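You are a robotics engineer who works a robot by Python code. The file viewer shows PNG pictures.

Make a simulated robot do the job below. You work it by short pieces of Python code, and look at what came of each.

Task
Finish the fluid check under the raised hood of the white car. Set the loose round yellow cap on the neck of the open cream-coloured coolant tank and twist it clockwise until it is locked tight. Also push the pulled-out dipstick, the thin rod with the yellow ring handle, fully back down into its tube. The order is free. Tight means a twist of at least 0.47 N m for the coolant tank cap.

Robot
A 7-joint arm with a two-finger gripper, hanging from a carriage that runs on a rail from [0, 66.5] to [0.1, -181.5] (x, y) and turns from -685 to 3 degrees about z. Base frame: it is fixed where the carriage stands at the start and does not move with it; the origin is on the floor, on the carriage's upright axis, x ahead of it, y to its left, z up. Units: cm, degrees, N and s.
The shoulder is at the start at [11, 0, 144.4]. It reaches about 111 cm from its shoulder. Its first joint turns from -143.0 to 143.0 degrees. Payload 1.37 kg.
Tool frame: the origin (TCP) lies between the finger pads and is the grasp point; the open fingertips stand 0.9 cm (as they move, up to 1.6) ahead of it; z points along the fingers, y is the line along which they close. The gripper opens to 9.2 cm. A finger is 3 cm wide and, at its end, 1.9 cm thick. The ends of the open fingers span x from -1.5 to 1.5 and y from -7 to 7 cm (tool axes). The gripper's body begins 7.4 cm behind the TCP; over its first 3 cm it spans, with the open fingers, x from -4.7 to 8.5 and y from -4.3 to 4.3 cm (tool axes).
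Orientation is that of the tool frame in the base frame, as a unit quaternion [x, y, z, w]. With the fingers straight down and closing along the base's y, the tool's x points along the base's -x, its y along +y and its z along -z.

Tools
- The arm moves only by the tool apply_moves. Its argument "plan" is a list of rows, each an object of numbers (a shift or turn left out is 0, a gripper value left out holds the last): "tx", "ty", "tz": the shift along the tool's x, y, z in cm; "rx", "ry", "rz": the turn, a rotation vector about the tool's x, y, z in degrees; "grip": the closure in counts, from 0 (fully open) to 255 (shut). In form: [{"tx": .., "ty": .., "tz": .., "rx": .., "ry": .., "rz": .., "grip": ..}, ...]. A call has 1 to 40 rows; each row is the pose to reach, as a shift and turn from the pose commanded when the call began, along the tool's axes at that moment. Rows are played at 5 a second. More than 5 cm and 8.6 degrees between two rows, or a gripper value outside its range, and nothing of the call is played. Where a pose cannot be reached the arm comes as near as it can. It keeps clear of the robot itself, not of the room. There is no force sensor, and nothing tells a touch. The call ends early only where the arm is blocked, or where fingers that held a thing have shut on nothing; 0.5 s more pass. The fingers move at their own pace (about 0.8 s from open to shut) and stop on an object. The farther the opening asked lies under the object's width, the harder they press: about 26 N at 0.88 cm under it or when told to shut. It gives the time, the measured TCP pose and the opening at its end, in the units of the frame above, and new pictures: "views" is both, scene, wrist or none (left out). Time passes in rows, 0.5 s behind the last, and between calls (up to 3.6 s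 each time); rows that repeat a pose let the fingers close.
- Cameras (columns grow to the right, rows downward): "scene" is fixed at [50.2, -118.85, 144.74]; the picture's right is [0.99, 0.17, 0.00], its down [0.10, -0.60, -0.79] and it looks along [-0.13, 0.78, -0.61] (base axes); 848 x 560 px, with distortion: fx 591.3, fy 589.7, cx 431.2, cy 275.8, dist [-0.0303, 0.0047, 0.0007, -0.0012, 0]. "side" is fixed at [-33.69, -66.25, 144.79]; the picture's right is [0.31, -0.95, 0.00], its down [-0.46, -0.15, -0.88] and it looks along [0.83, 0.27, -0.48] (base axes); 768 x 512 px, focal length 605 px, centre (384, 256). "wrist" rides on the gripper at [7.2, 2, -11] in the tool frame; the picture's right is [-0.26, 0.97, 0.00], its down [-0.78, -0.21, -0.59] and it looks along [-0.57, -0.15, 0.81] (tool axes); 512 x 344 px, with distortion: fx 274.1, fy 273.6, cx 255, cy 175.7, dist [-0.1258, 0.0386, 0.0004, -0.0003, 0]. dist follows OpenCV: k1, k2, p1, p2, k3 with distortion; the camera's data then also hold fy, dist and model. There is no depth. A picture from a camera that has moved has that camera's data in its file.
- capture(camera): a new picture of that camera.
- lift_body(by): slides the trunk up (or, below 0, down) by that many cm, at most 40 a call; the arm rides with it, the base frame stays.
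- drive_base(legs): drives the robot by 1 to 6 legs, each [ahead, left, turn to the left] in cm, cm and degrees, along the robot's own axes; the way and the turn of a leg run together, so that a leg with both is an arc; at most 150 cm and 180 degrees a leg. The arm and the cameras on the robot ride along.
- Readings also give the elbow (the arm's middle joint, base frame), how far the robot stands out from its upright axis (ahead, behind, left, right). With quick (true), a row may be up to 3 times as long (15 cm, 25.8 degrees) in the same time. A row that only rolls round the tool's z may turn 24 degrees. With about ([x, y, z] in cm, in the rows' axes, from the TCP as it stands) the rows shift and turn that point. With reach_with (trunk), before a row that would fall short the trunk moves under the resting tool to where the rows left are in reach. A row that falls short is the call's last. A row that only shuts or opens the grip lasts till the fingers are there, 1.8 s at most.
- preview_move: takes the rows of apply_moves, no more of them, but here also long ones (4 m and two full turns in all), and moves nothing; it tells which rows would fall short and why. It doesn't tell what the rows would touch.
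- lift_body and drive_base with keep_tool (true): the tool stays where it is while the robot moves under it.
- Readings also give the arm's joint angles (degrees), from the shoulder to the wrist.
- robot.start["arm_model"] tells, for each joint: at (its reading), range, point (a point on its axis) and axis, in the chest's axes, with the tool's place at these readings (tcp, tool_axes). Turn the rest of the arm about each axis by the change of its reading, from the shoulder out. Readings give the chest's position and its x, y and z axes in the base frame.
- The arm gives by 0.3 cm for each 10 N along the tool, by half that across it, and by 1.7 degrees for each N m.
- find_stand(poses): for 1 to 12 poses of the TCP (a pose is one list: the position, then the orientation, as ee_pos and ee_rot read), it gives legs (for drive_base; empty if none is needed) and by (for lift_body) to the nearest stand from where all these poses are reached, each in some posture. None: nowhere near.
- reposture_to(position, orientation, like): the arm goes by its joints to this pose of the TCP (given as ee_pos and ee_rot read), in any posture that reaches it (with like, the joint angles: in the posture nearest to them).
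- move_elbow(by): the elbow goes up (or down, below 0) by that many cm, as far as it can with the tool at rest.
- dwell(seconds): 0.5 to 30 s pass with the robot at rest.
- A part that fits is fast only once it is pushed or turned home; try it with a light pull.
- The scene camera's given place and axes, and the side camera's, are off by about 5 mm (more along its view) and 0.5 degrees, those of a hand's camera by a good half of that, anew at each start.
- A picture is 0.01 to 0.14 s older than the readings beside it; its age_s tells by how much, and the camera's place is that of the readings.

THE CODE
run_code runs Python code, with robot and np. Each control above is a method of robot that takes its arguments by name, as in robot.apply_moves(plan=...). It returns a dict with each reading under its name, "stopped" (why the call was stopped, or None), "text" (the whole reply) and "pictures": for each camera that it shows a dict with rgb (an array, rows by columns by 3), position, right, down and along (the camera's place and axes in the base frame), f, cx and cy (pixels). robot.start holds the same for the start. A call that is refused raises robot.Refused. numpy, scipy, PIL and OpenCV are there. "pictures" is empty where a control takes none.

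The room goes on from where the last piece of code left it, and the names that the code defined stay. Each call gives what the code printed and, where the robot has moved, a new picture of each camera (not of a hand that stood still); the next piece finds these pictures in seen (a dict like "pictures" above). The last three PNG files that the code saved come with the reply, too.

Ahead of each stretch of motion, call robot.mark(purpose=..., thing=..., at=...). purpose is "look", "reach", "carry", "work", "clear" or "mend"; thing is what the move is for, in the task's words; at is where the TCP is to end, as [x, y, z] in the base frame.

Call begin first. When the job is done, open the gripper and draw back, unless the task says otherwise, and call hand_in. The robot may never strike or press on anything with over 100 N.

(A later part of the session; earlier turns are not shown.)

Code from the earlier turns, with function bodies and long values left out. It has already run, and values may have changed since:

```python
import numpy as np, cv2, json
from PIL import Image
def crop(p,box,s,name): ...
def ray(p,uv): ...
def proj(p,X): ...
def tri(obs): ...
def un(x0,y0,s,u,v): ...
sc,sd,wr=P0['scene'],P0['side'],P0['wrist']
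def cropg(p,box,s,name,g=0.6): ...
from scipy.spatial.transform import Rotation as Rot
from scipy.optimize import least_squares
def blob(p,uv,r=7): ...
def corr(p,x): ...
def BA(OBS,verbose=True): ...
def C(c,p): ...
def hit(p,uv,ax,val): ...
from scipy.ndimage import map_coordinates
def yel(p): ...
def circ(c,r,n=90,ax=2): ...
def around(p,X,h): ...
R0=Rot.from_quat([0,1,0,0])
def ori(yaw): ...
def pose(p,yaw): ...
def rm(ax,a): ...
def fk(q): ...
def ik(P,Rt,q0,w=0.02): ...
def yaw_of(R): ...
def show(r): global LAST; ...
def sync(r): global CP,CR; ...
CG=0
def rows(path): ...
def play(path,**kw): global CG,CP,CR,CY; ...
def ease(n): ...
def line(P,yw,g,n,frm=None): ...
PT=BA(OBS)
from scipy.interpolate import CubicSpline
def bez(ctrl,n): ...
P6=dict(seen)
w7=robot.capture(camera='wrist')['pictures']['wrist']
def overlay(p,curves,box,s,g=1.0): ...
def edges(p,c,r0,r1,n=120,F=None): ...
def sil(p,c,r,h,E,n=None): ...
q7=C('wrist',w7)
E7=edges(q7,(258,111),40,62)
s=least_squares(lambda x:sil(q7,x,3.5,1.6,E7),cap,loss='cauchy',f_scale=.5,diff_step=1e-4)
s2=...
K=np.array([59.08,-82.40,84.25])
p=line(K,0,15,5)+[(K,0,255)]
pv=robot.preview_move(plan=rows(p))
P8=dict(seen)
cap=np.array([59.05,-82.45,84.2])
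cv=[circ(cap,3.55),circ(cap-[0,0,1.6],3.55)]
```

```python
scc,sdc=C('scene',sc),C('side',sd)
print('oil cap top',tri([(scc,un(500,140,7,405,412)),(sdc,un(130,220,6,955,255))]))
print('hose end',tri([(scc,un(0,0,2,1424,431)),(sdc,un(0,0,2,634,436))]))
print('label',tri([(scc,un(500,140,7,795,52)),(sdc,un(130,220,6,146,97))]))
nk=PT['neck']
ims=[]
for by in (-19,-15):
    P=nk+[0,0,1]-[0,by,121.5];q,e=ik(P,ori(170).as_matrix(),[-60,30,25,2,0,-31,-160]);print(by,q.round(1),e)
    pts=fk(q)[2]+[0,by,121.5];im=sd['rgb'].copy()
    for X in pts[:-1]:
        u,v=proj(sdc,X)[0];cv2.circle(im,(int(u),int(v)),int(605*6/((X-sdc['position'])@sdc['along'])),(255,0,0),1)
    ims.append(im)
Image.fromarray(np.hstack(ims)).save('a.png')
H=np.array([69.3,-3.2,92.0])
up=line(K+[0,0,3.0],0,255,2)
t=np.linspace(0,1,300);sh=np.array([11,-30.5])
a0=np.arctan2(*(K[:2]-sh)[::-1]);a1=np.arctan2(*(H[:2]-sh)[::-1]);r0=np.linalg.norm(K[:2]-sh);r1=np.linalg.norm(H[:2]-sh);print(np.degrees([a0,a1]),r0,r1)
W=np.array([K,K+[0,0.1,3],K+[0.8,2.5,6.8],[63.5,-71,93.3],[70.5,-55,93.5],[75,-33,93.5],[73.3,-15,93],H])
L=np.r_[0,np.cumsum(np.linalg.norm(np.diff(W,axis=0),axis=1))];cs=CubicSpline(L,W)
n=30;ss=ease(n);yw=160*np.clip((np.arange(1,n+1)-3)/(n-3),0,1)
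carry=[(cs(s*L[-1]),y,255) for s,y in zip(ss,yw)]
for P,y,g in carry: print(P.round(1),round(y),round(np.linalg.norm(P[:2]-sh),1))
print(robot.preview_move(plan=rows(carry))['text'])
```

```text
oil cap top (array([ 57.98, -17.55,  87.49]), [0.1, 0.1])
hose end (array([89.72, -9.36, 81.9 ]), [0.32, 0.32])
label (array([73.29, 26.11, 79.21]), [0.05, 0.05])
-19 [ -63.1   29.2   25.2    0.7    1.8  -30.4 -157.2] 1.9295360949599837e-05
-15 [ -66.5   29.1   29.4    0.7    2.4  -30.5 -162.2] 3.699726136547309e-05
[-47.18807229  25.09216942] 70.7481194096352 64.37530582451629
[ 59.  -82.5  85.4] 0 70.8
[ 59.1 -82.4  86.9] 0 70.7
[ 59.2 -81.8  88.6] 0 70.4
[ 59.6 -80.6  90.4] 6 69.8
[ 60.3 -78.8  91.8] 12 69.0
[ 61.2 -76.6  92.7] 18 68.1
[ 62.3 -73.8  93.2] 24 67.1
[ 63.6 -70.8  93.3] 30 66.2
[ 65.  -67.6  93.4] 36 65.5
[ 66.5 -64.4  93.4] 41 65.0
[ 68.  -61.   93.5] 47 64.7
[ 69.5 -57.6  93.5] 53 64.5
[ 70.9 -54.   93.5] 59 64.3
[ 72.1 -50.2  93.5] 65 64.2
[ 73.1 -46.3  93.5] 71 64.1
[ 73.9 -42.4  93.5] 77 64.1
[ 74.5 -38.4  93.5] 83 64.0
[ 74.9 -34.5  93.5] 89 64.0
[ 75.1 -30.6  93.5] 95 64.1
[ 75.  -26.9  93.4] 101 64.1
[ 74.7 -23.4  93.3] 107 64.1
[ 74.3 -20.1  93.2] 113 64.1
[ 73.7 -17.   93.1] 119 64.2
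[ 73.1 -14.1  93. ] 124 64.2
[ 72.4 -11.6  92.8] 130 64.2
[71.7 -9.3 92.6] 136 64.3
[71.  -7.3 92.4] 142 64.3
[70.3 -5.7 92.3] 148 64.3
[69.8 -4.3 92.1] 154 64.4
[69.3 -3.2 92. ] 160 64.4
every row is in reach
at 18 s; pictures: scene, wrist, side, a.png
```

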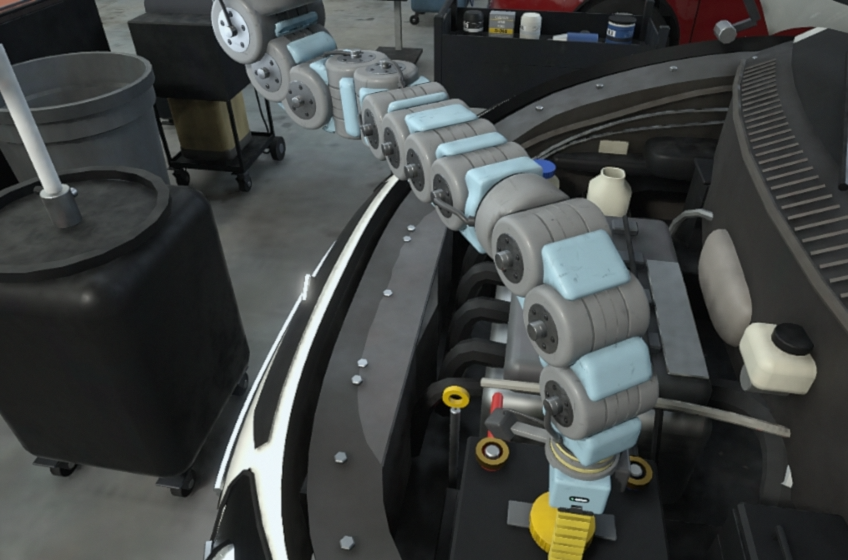

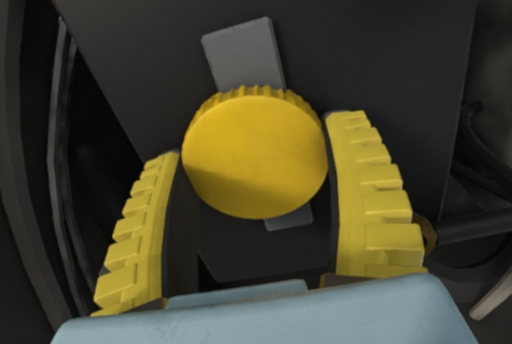

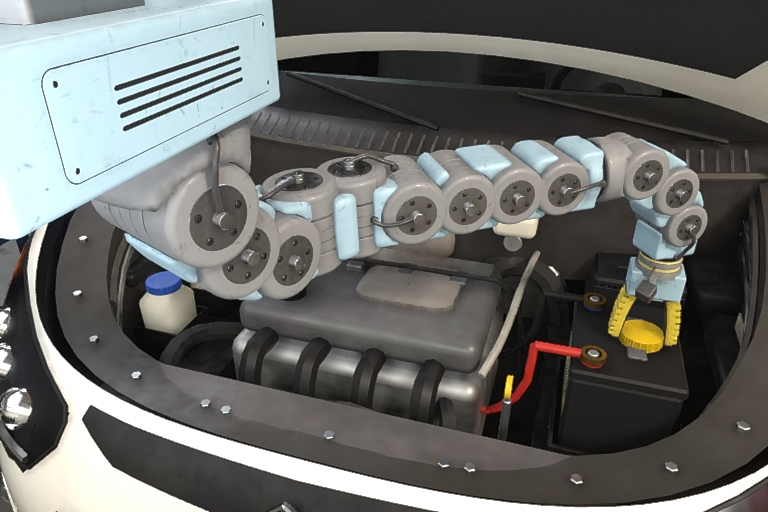

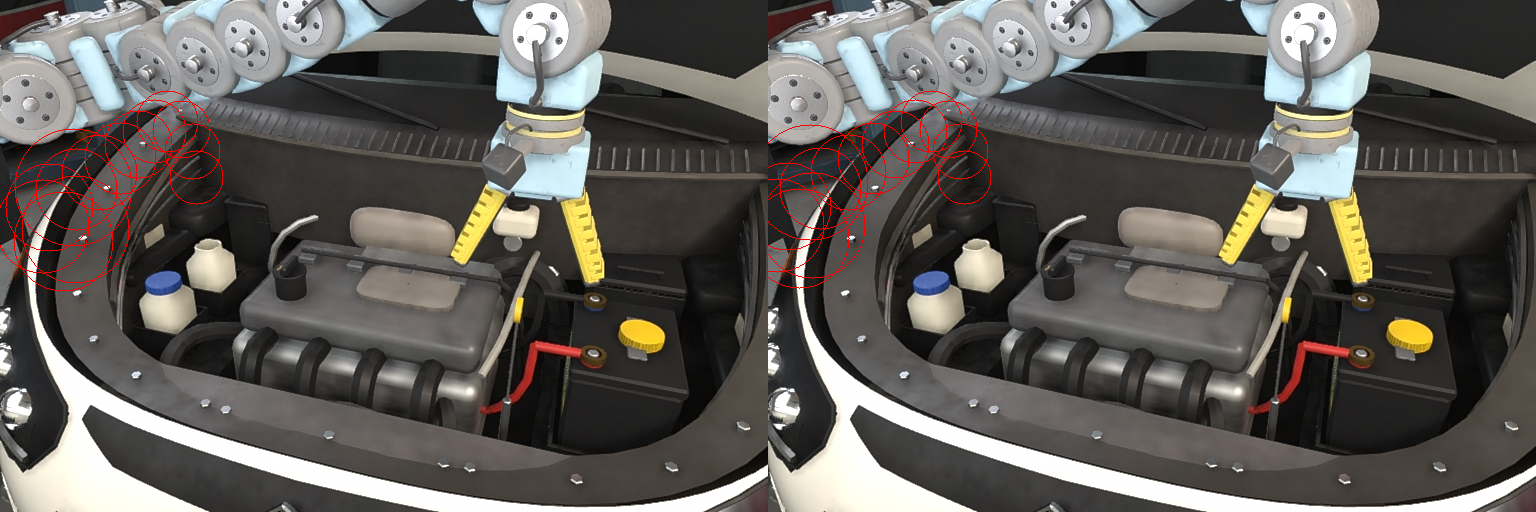

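```python
H=np.array([69.3,-0.7,92.0])
W=np.array([K,K+[0,0.1,3],K+[0.8,2.5,6.8],[63.5,-71,92.8],[70.7,-55,93],[75.3,-33,93],[73.8,-15,92.8],H])
L=np.r_[0,np.cumsum(np.linalg.norm(np.diff(W,axis=0),axis=1))];cs=CubicSpline(L,W)
n=28;ss=ease(n);yw=160*np.clip((np.arange(1,n+1)-3)/(n-3),0,1)
carry=[(cs(s*L[-1]),y,255) for s,y in zip(ss,yw)]
pv=robot.preview_move(plan=rows(carry))['text'];print(pv)
if 'every row' in pv:
    robot.mark(purpose='carry',thing='yellow cap to the neck of the coolant tank',at=[71.9,10.3,80.6])
    r=play(carry)
```

```text
every row is in reach
t 24.6 pos [69.57, -0.71, 91.95] yaw 160.08 zaxis [ 2.e-03 -3.e-04 -1.e+00] w 6.58 q [-73.7, 32.0, 30.8, 3.2, -5.5, -35.2, -149.4] stop None
at 25 s; pictures: scene, wrist, side
```

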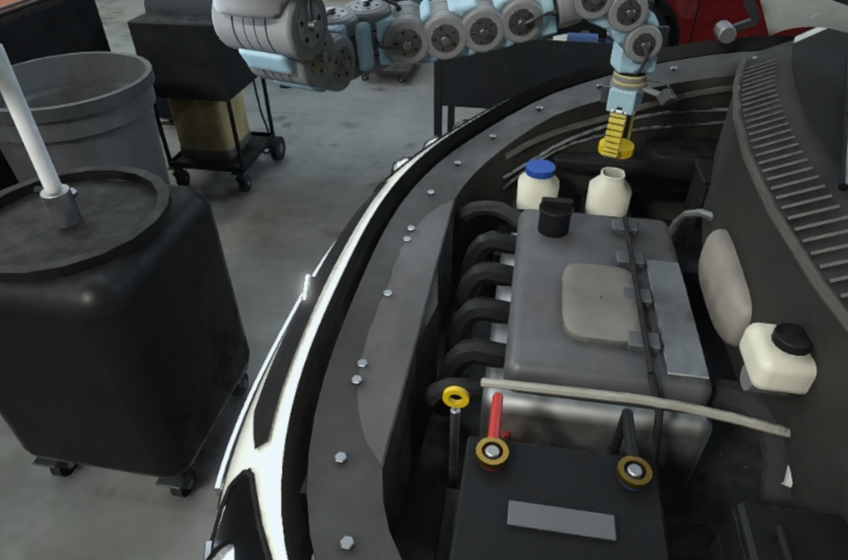

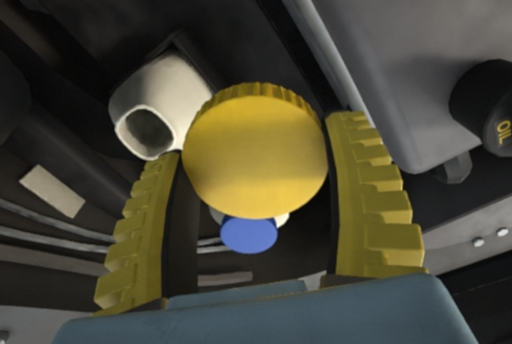

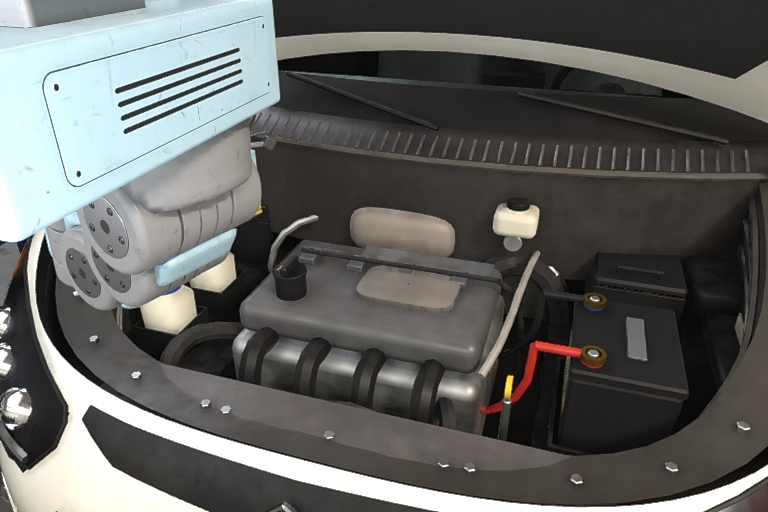

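```python
P9=dict(seen);R9=LAST
r=robot.drive_base(legs=[[0,11.5,0]]);show(r);print(r['text']);R10=r
```

```text
t 26.2 pos [69.67, 10.28, 92.07] yaw 159.61 zaxis [ 0.0023  0.0016 -1.    ] w 6.58 q [-73.6, 32.0, 30.8, 3.2, -5.5, -35.2, -149.4] stop None
time_s: 26.2
ee_pos: [69.67, 10.28, 92.07]
ee_rot: [0.984, -0.177, 0.001, -0.001]
grip_width: 6.58
joint angles: [-73.6, 32.0, 30.8, 3.2, -5.5, -35.2, -149.4]
elbow: [47.47, 6.27, 117.36]
trunk travel left (down, up): [-13.1, 45.0]
robot x, y, heading: [0.19, -19.16, -0.3]
stands out: [78.2, 14.0, 35.4, 12.6]
chest position: [-0.06, -19.21, 121.43]
chest axes: [[1.0, -0.0067, 0.0], [0.0067, 1.0, -0.0001], [0.0, 0.0001, 1.0]]
at 26 s; pictures: scene, wrist, side
```

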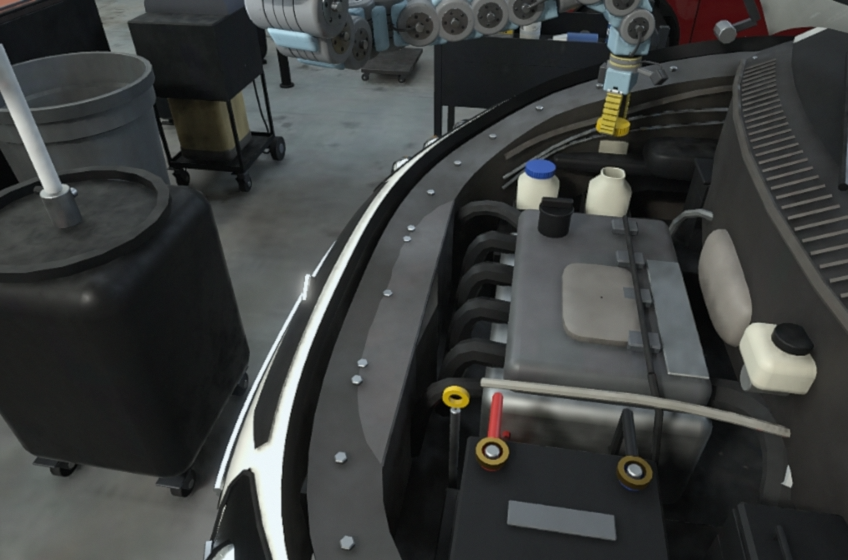

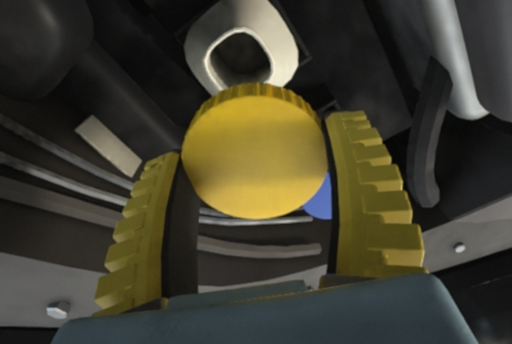

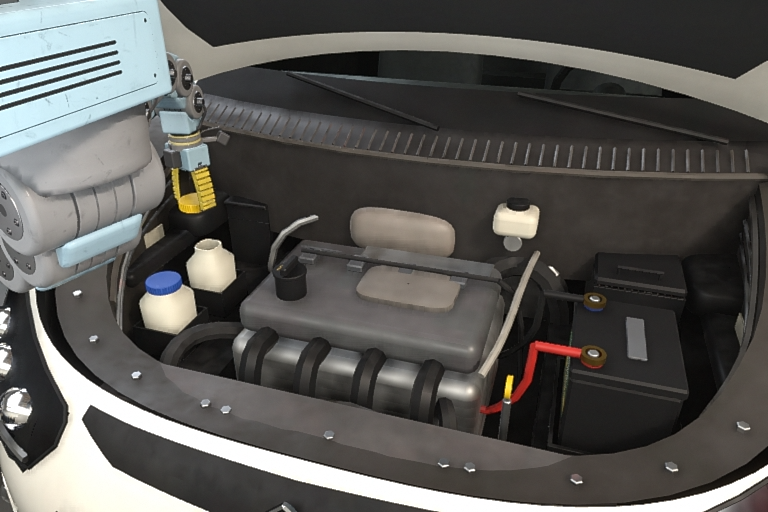

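```python
P10=dict(seen);w9=P9['wrist'];w10=P10['wrist']
nk=PT['neck'];bl=PT['blue'];cv=[circ(nk,2.85,40),nk[None],circ(bl,3.5,40),bl[None]]
Image.fromarray(overlay(C('wrist',w9),cv,(90,40,340,270),5,.8)).save('a.png')
Image.fromarray(overlay(C('wrist',w10),cv,(150,0,400,260),5,.8)).save('b.png')
```

```text
at 26 s; pictures: a.png, b.png
```

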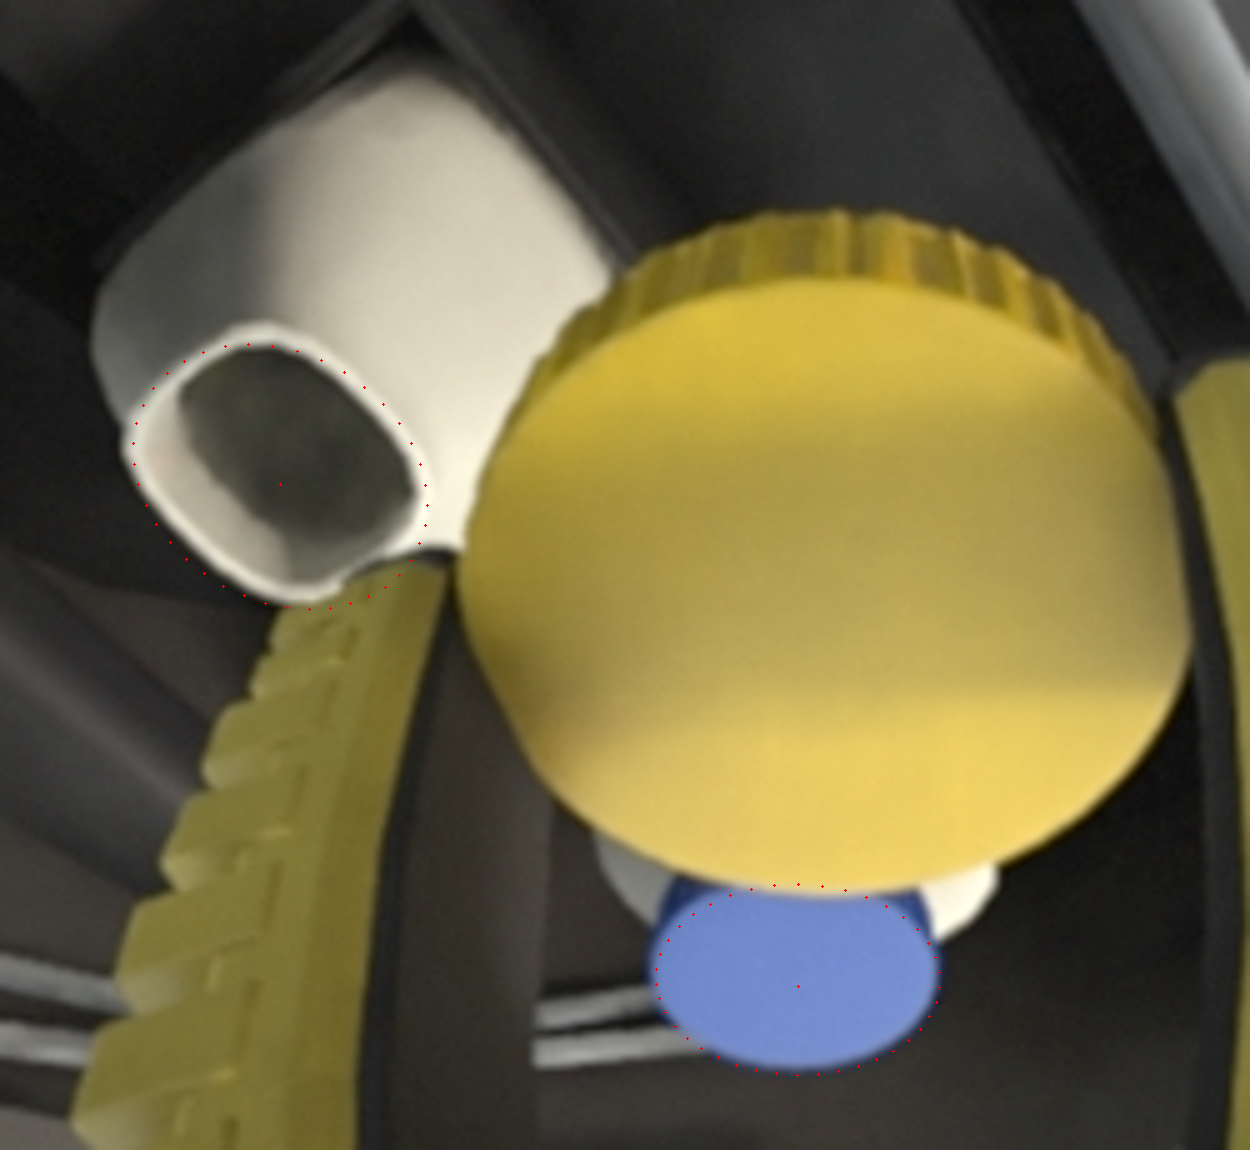

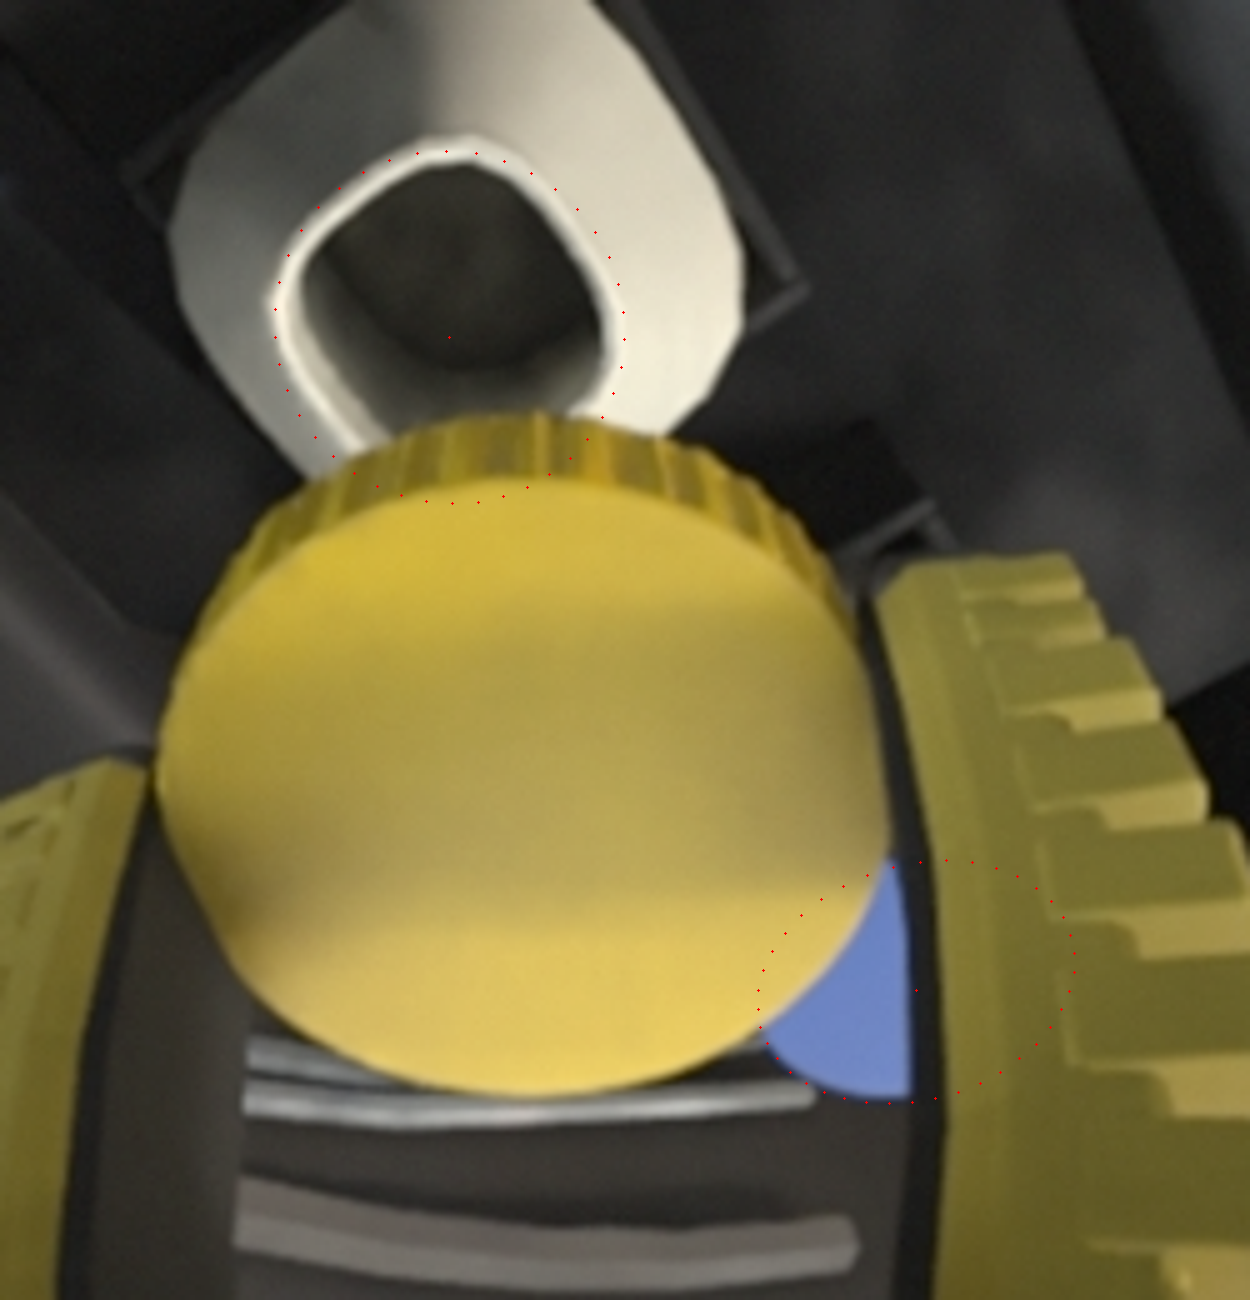

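```python
def sup(c,a,e=3.0,th=0,n=360):
    t=np.linspace(0,2*np.pi,n,endpoint=False);r=a/(np.abs(np.cos(t))**e+np.abs(np.sin(t))**e)**(1/e)
    return np.array(c)+np.c_[r*np.cos(t+th),r*np.sin(t+th),0*t]
A9=[un(90,40,5,*x) for x in [(255,333),(290,340),(340,372),(385,418),(415,465),(420,505),(405,535),(320,590),(290,594),(250,580),(200,542),(160,497),(133,445),(150,408),(190,367),(225,343)]]
A10=[un(150,0,5,*x) for x in [(450,148),(480,150),(520,172),(560,215),(595,272),(615,320),(612,370),(590,405),(350,438),(315,395),(290,345),(282,300),(300,252),(345,205),(400,165)]]
q9,q10=C('wrist',w9),C('wrist',w10)
def dist(p,X,E):
    H=proj(p,X).astype(np.float32)[:,None];return np.array([cv2.pointPolygonTest(H,(float(u),float(v)),True) for u,v in E])
def jac3(f,h=0.01):
    return lambda x:np.array([(f(x+h*e)-f(x-h*e))/(2*h) for e in np.eye(len(x))]).T
f=lambda x:np.r_[dist(q9,sup(x[:3],x[3],x[4],x[5]),A9),dist(q10,sup(x[:3],x[3],x[4],x[5]),A10)]
s=least_squares(f,np.r_[nk,2.55,3,0],jac=jac3(f));print(s.x.round(3),np.abs(s.fun).mean());NS=s.x
for q,A in((q9,A9),(q10,A10)):
    f=lambda x:dist(q,sup(np.r_[x[:2],80.04],x[2],NS[4],NS[5]),A)
    s=least_squares(f,np.r_[nk[:2],2.55],jac=jac3(f));print(s.x.round(3),np.abs(s.fun).mean())
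# cap in the tool frame
def intool(q,r):
    R=Rot.from_quat(r['ee_rot']).inv();o=dict(q);o['position']=R.apply(q['position']-np.array(r['ee_pos']))
    for k in('right','down','along'):o[k]=R.apply(q[k])
    return o
qt=intool(q10,R10);print(qt['position'],qt['along'])
Ec=edges(q10,(255,155),50,80,72)
ang=np.degrees(np.arctan2(Ec[:,1]-155,Ec[:,0]-255))%360
Ef=Ec[(ang>22)&(ang<135)]
Et=[un(150,0,5,*x) for x in [(530,478),(450,484),(370,510),(300,549),(230,610),(610,484),(700,513),(770,556),(830,615)]]
Eb=[un(150,0,5,*x) for x in [(530,413),(460,417),(380,448),(300,492),(600,420),(700,450),(780,505)]]
def capc(x,dz,r): return Rot.from_rotvec([0,x[3],0]).apply(circ([0,0,dz],r,240))+x[:3]
f=lambda x:np.r_[dist(qt,capc(x,0,3.52),np.r_[Ef,Et]),dist(qt,capc(x,x[4],3.55),Eb)]
s=least_squares(f,[0,0,0.1,0,1.6],jac=jac3(f));print('cap in tool',s.x.round(3),np.degrees(s.x[3]),np.abs(s.fun).mean())
tc=np.array(R10['ee_pos']);cv=[circ(tc-[0,0,.1],3.55,40),circ(tc-[0,0,1.7],3.55,40),sup(NS[:3],NS[3],NS[4],NS[5],40)]
Image.fromarray(np.hstack([overlay(C(c,P10[c]),cv,around(C(c,P10[c]),tc+[0,0,-5],45),9) for c in('scene','side')])).save('c.png')
```

```text
[ 7.2002e+01  1.0287e+01  7.9822e+01  2.4870e+00  2.9380e+00 -8.0000e-03] 0.3667995257153149
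[72.081 10.146  2.48 ] 0.19726302397349466
[72.002 10.247  2.459] 0.19129263639344932
[  7.22001581   1.82245813 -10.83823   ] [-0.56944144 -0.14898681  0.80844009]
cap in tool [ 0.046 -0.024  0.118 -0.012  1.806] -0.6626456237501854 0.2502113811500487
at 26 s; pictures: c.png
```

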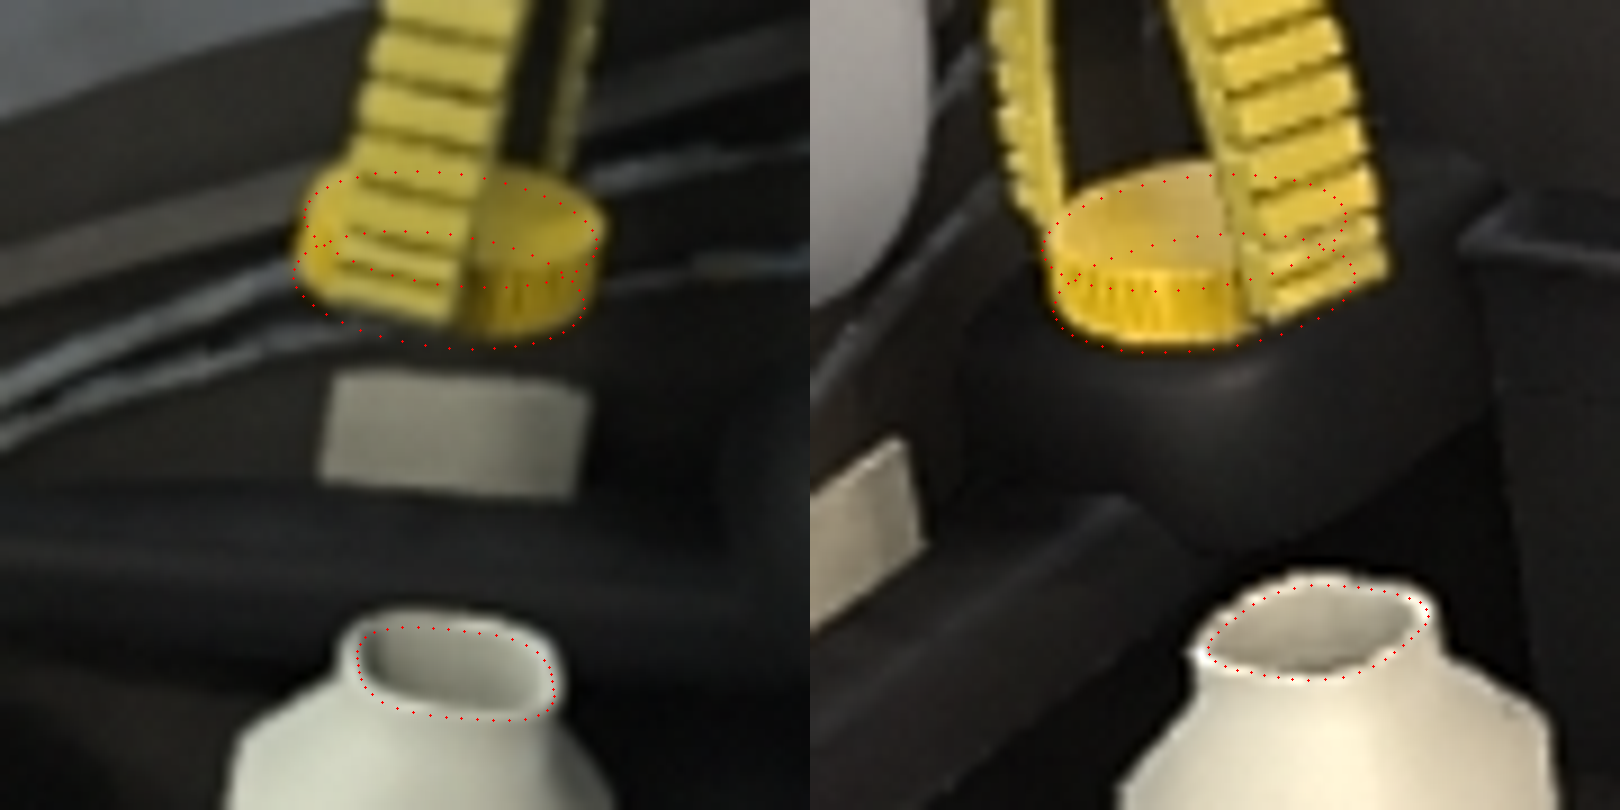

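```python
CP=np.array([69.6,10.29,92.03]);CY=159.65;CR=ori(CY)
N=np.array([72.02,10.27,79.83]);A=N+[0,0,2.6]
pts=bez([CP,[71.8,10.27,88],A+[0,0,2.5],A],6)
p=[(x,CY+18*s,255) for x,s in zip(pts,ease(6))]
pv=robot.preview_move(plan=rows(p+[(N,p[-1][1],255)]))['text'];print(pv)
if 'every row' in pv: r=play(p)
```

```text
every row is in reach
t 27.9 pos [72.2, 10.41, 82.46] yaw 177.59 zaxis [ 0.004   0.0019 -1.    ] w 6.58 q [-63.2, 30.6, 25.0, -0.3, -1.4, -29.9, -164.8] stop None
at 28 s; pictures: scene, wrist, side
```

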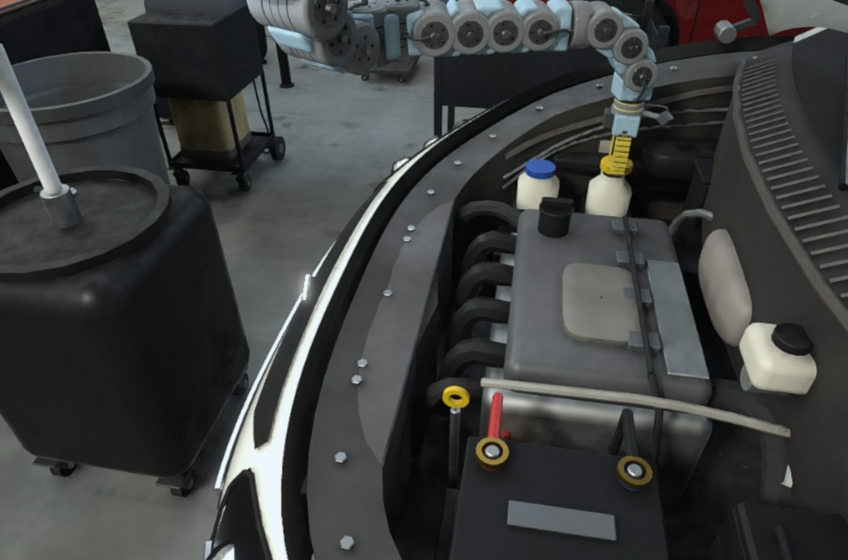

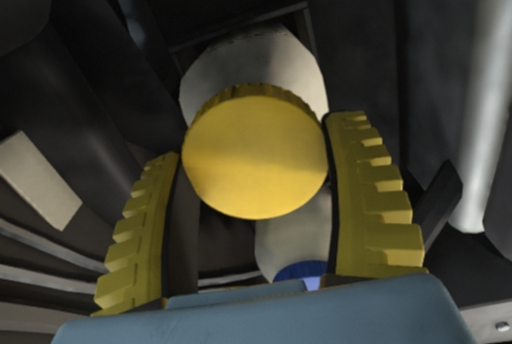

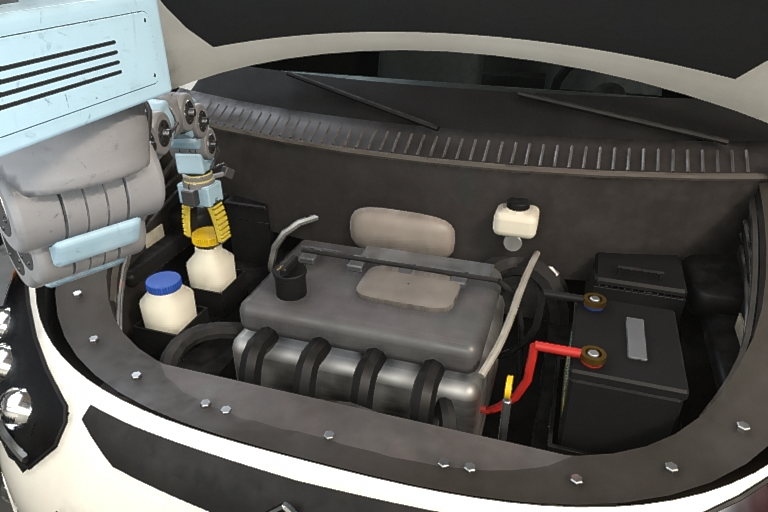

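```python
P11=dict(seen)
def tankview(P,name,extra=[]):
    cv=[np.array([PT['neck']+[0,0,z] for z in np.arange(-3,6,.5)])]+extra
    Image.fromarray(np.hstack([overlay(C(c,P[c]),cv,around(C(c,P[c]),PT['neck']+[0,0,0],36),11) for c in('scene','side')])).save(name)
tankview(P11,'c.png',[circ(PT['neck']+[0,0,2.5],3.55,40),circ(PT['neck']+[0,0,.8],3.55,40)])
```

```text
at 28 s; pictures: c.png
```

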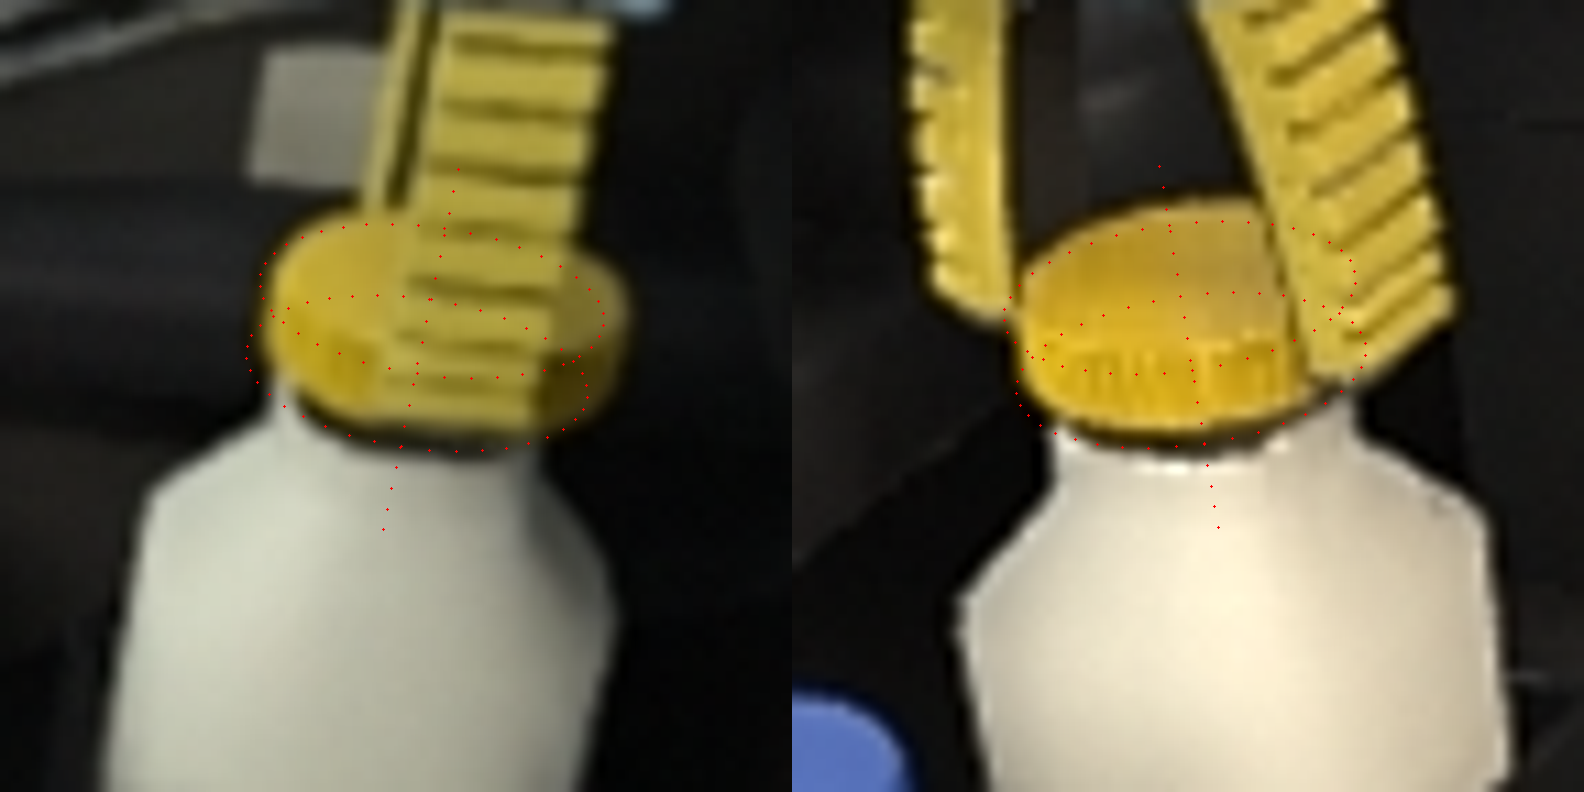

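```python
Z=np.array([71.80,10.26,79.80])
p=[(np.array([71.83,10.26,81.9]),CY,255),(np.array([71.80,10.26,81.2]),CY,255),(np.array([71.80,10.26,80.4]),CY,255),(Z,CY,255)]
r=play(p)
```

```text
t 29.0 pos [72.07, 10.51, 80.01] yaw 177.59 zaxis [ 0. -0. -1.] w 6.64 q [-62.3, 30.2, 24.4, -1.1, -0.4, -28.7, -164.5] stop None
at 29 s; pictures: scene, wrist, side
```

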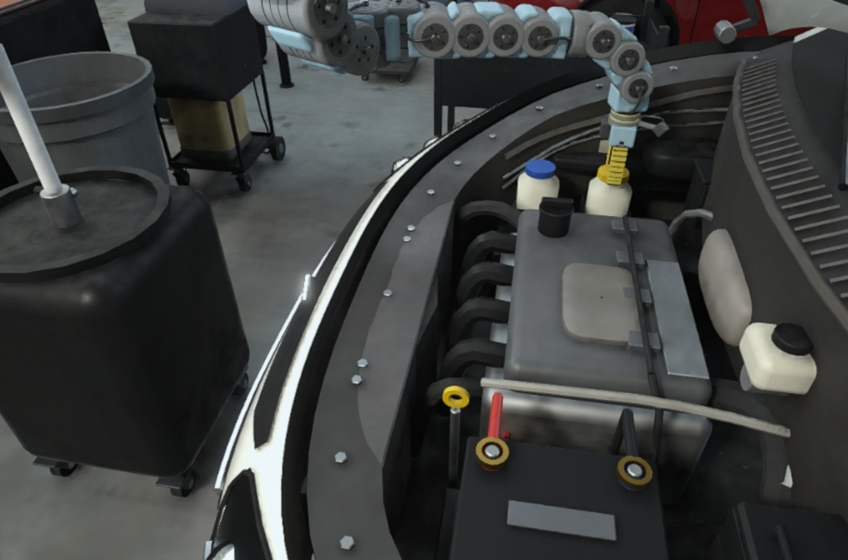

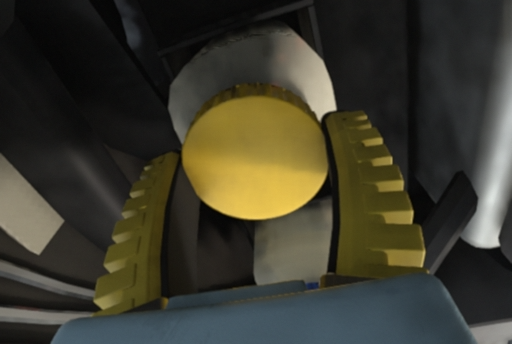

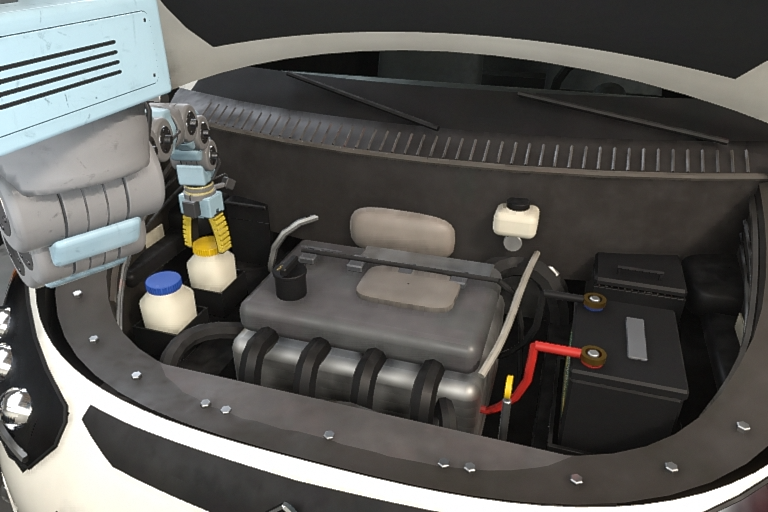

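```python
P12=dict(seen);home=[circ(PT['neck']+[0,0,.2],3.55,40),circ(PT['neck']+[0,0,-1.45],3.55,40)]
tankview(P12,'c.png',home)
Image.fromarray(np.hstack([overlay(P['wrist'],[],(160,10,360,240),4) for P in(P11,P12)])).save('a.png')
```

```text
at 29 s; pictures: c.png, a.png
```

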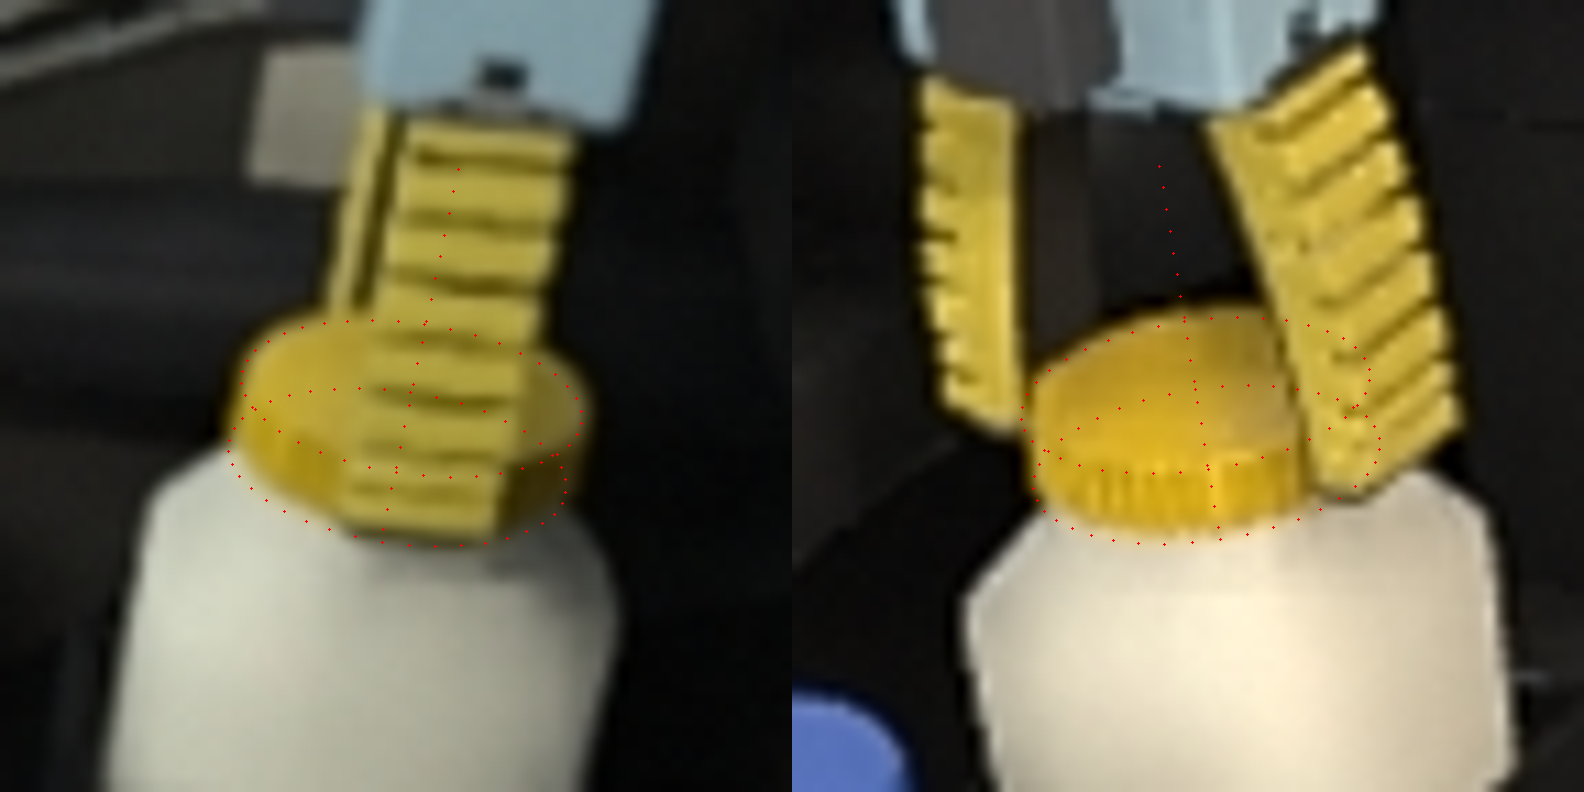

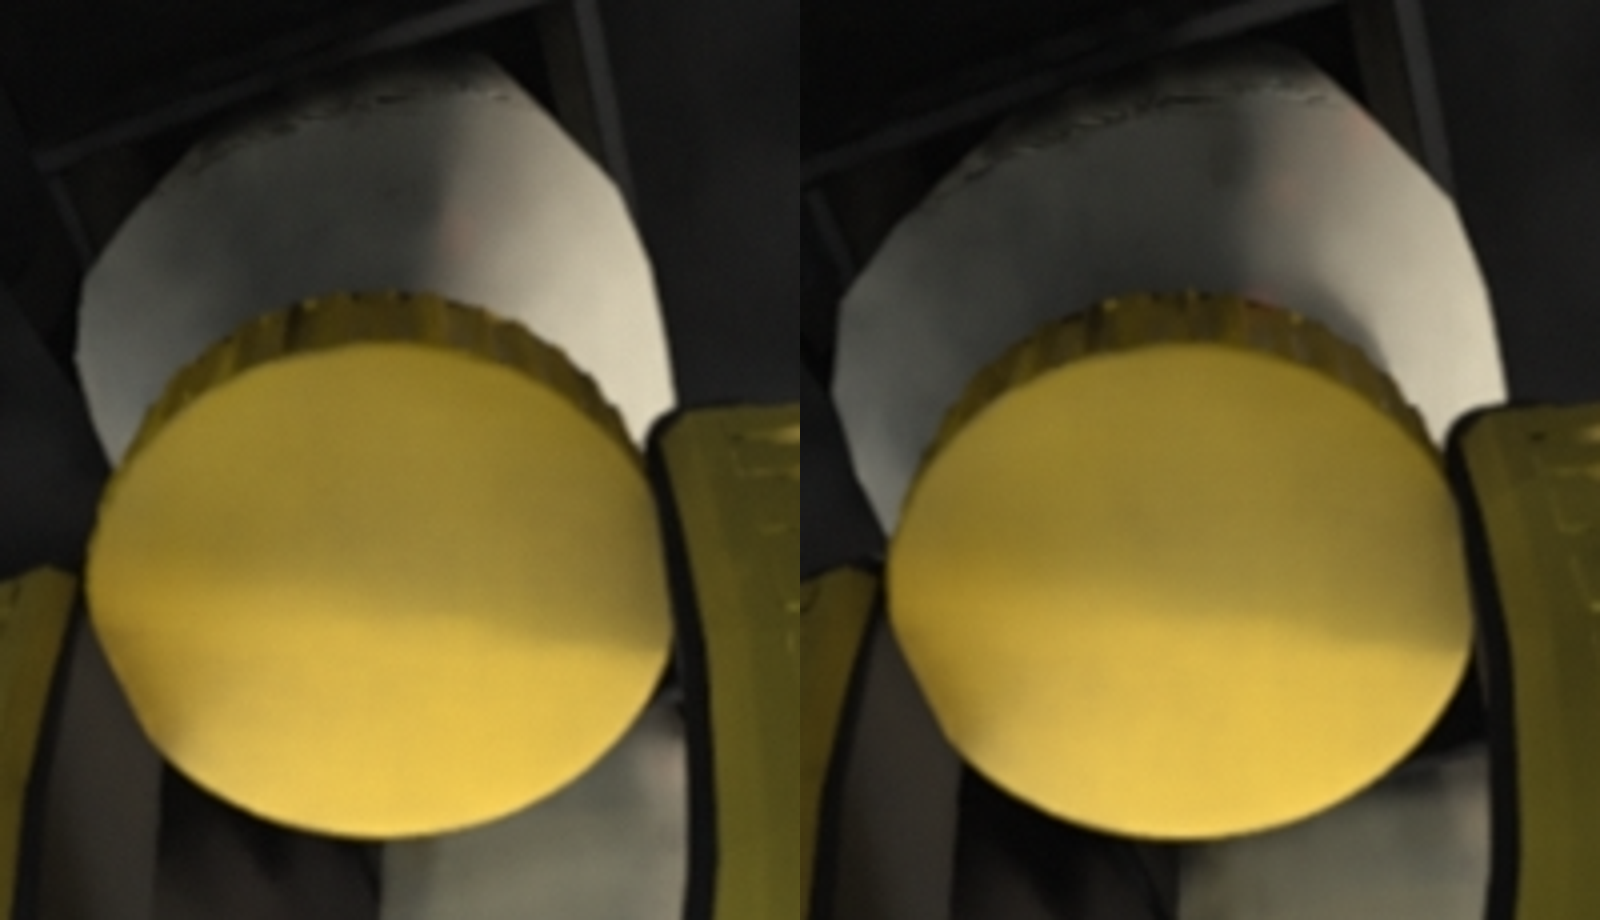

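```python
robot.mark(purpose='work',thing='yellow cap on the coolant tank',at=[72.0,10.4,79.9])
def twist(steps,dz=0):
    a=np.cumsum(steps);r=play([(CP+[0,0,dz*x/a[-1]],CY-x,CG) for x in a])
    lag=(yaw_of(Rot.from_quat(r['ee_rot']))-CY+180)%360-180;print('turned',round(177.65-CY,1),'lag',round(lag,2));return r
r=twist([10,16,18,18,18,18,18,18,18,18],-0.05)
```

```text
t 31.4 pos [72.03, 10.3, 79.75] yaw 7.8 zaxis [ 2.e-03  1.e-04 -1.e+00] w 6.64 q [-62.2, 30.0, 24.3, -0.8, 0.1, -28.8, 5.3] stop None
turned 170.0 lag 0.15
at 31 s; pictures: scene, wrist, side
```

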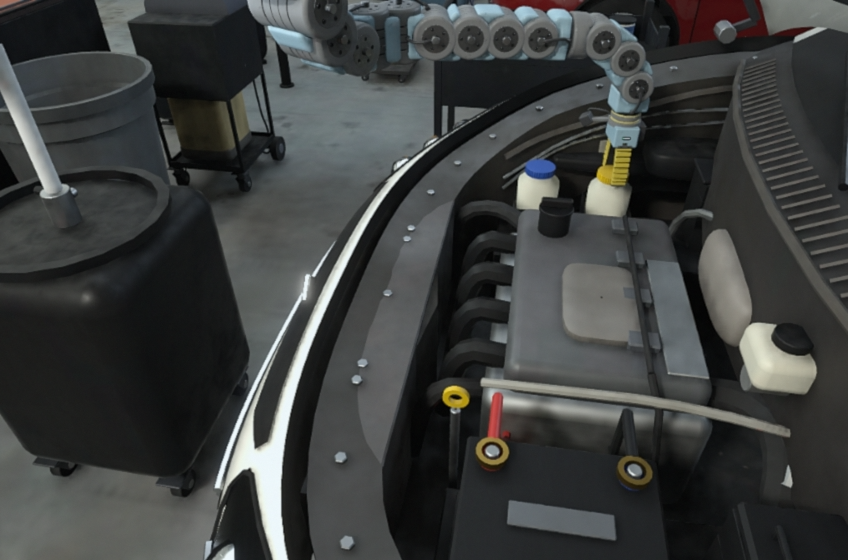

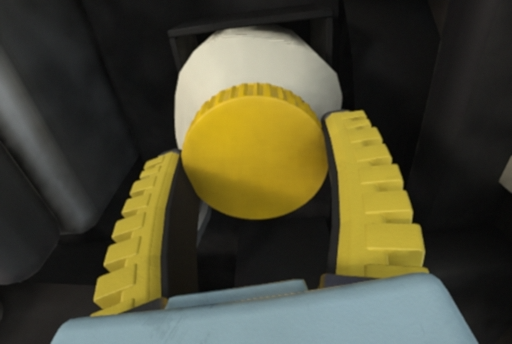

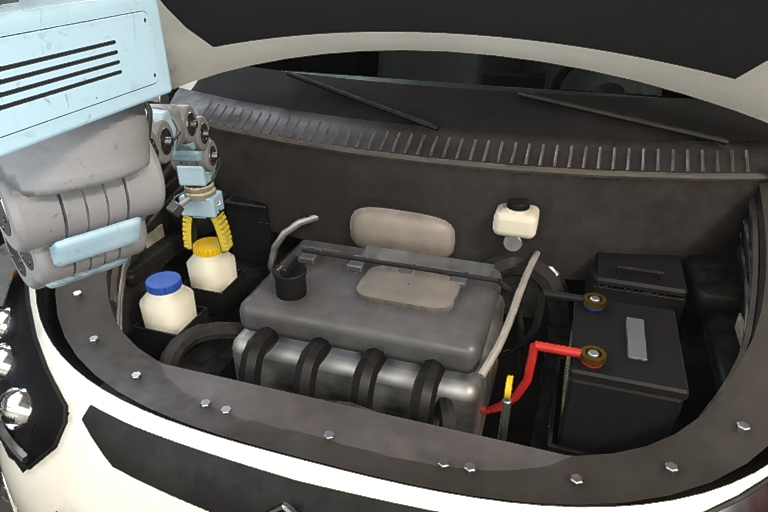

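```python
P13=dict(seen);tankview(P13,'c.png',home)
Image.fromarray(np.hstack([overlay(P['wrist'],[],(150,0,360,240),4,.7) for P in(P12,P13)])).save('a.png')
```

```text
at 31 s; pictures: c.png, a.png
```

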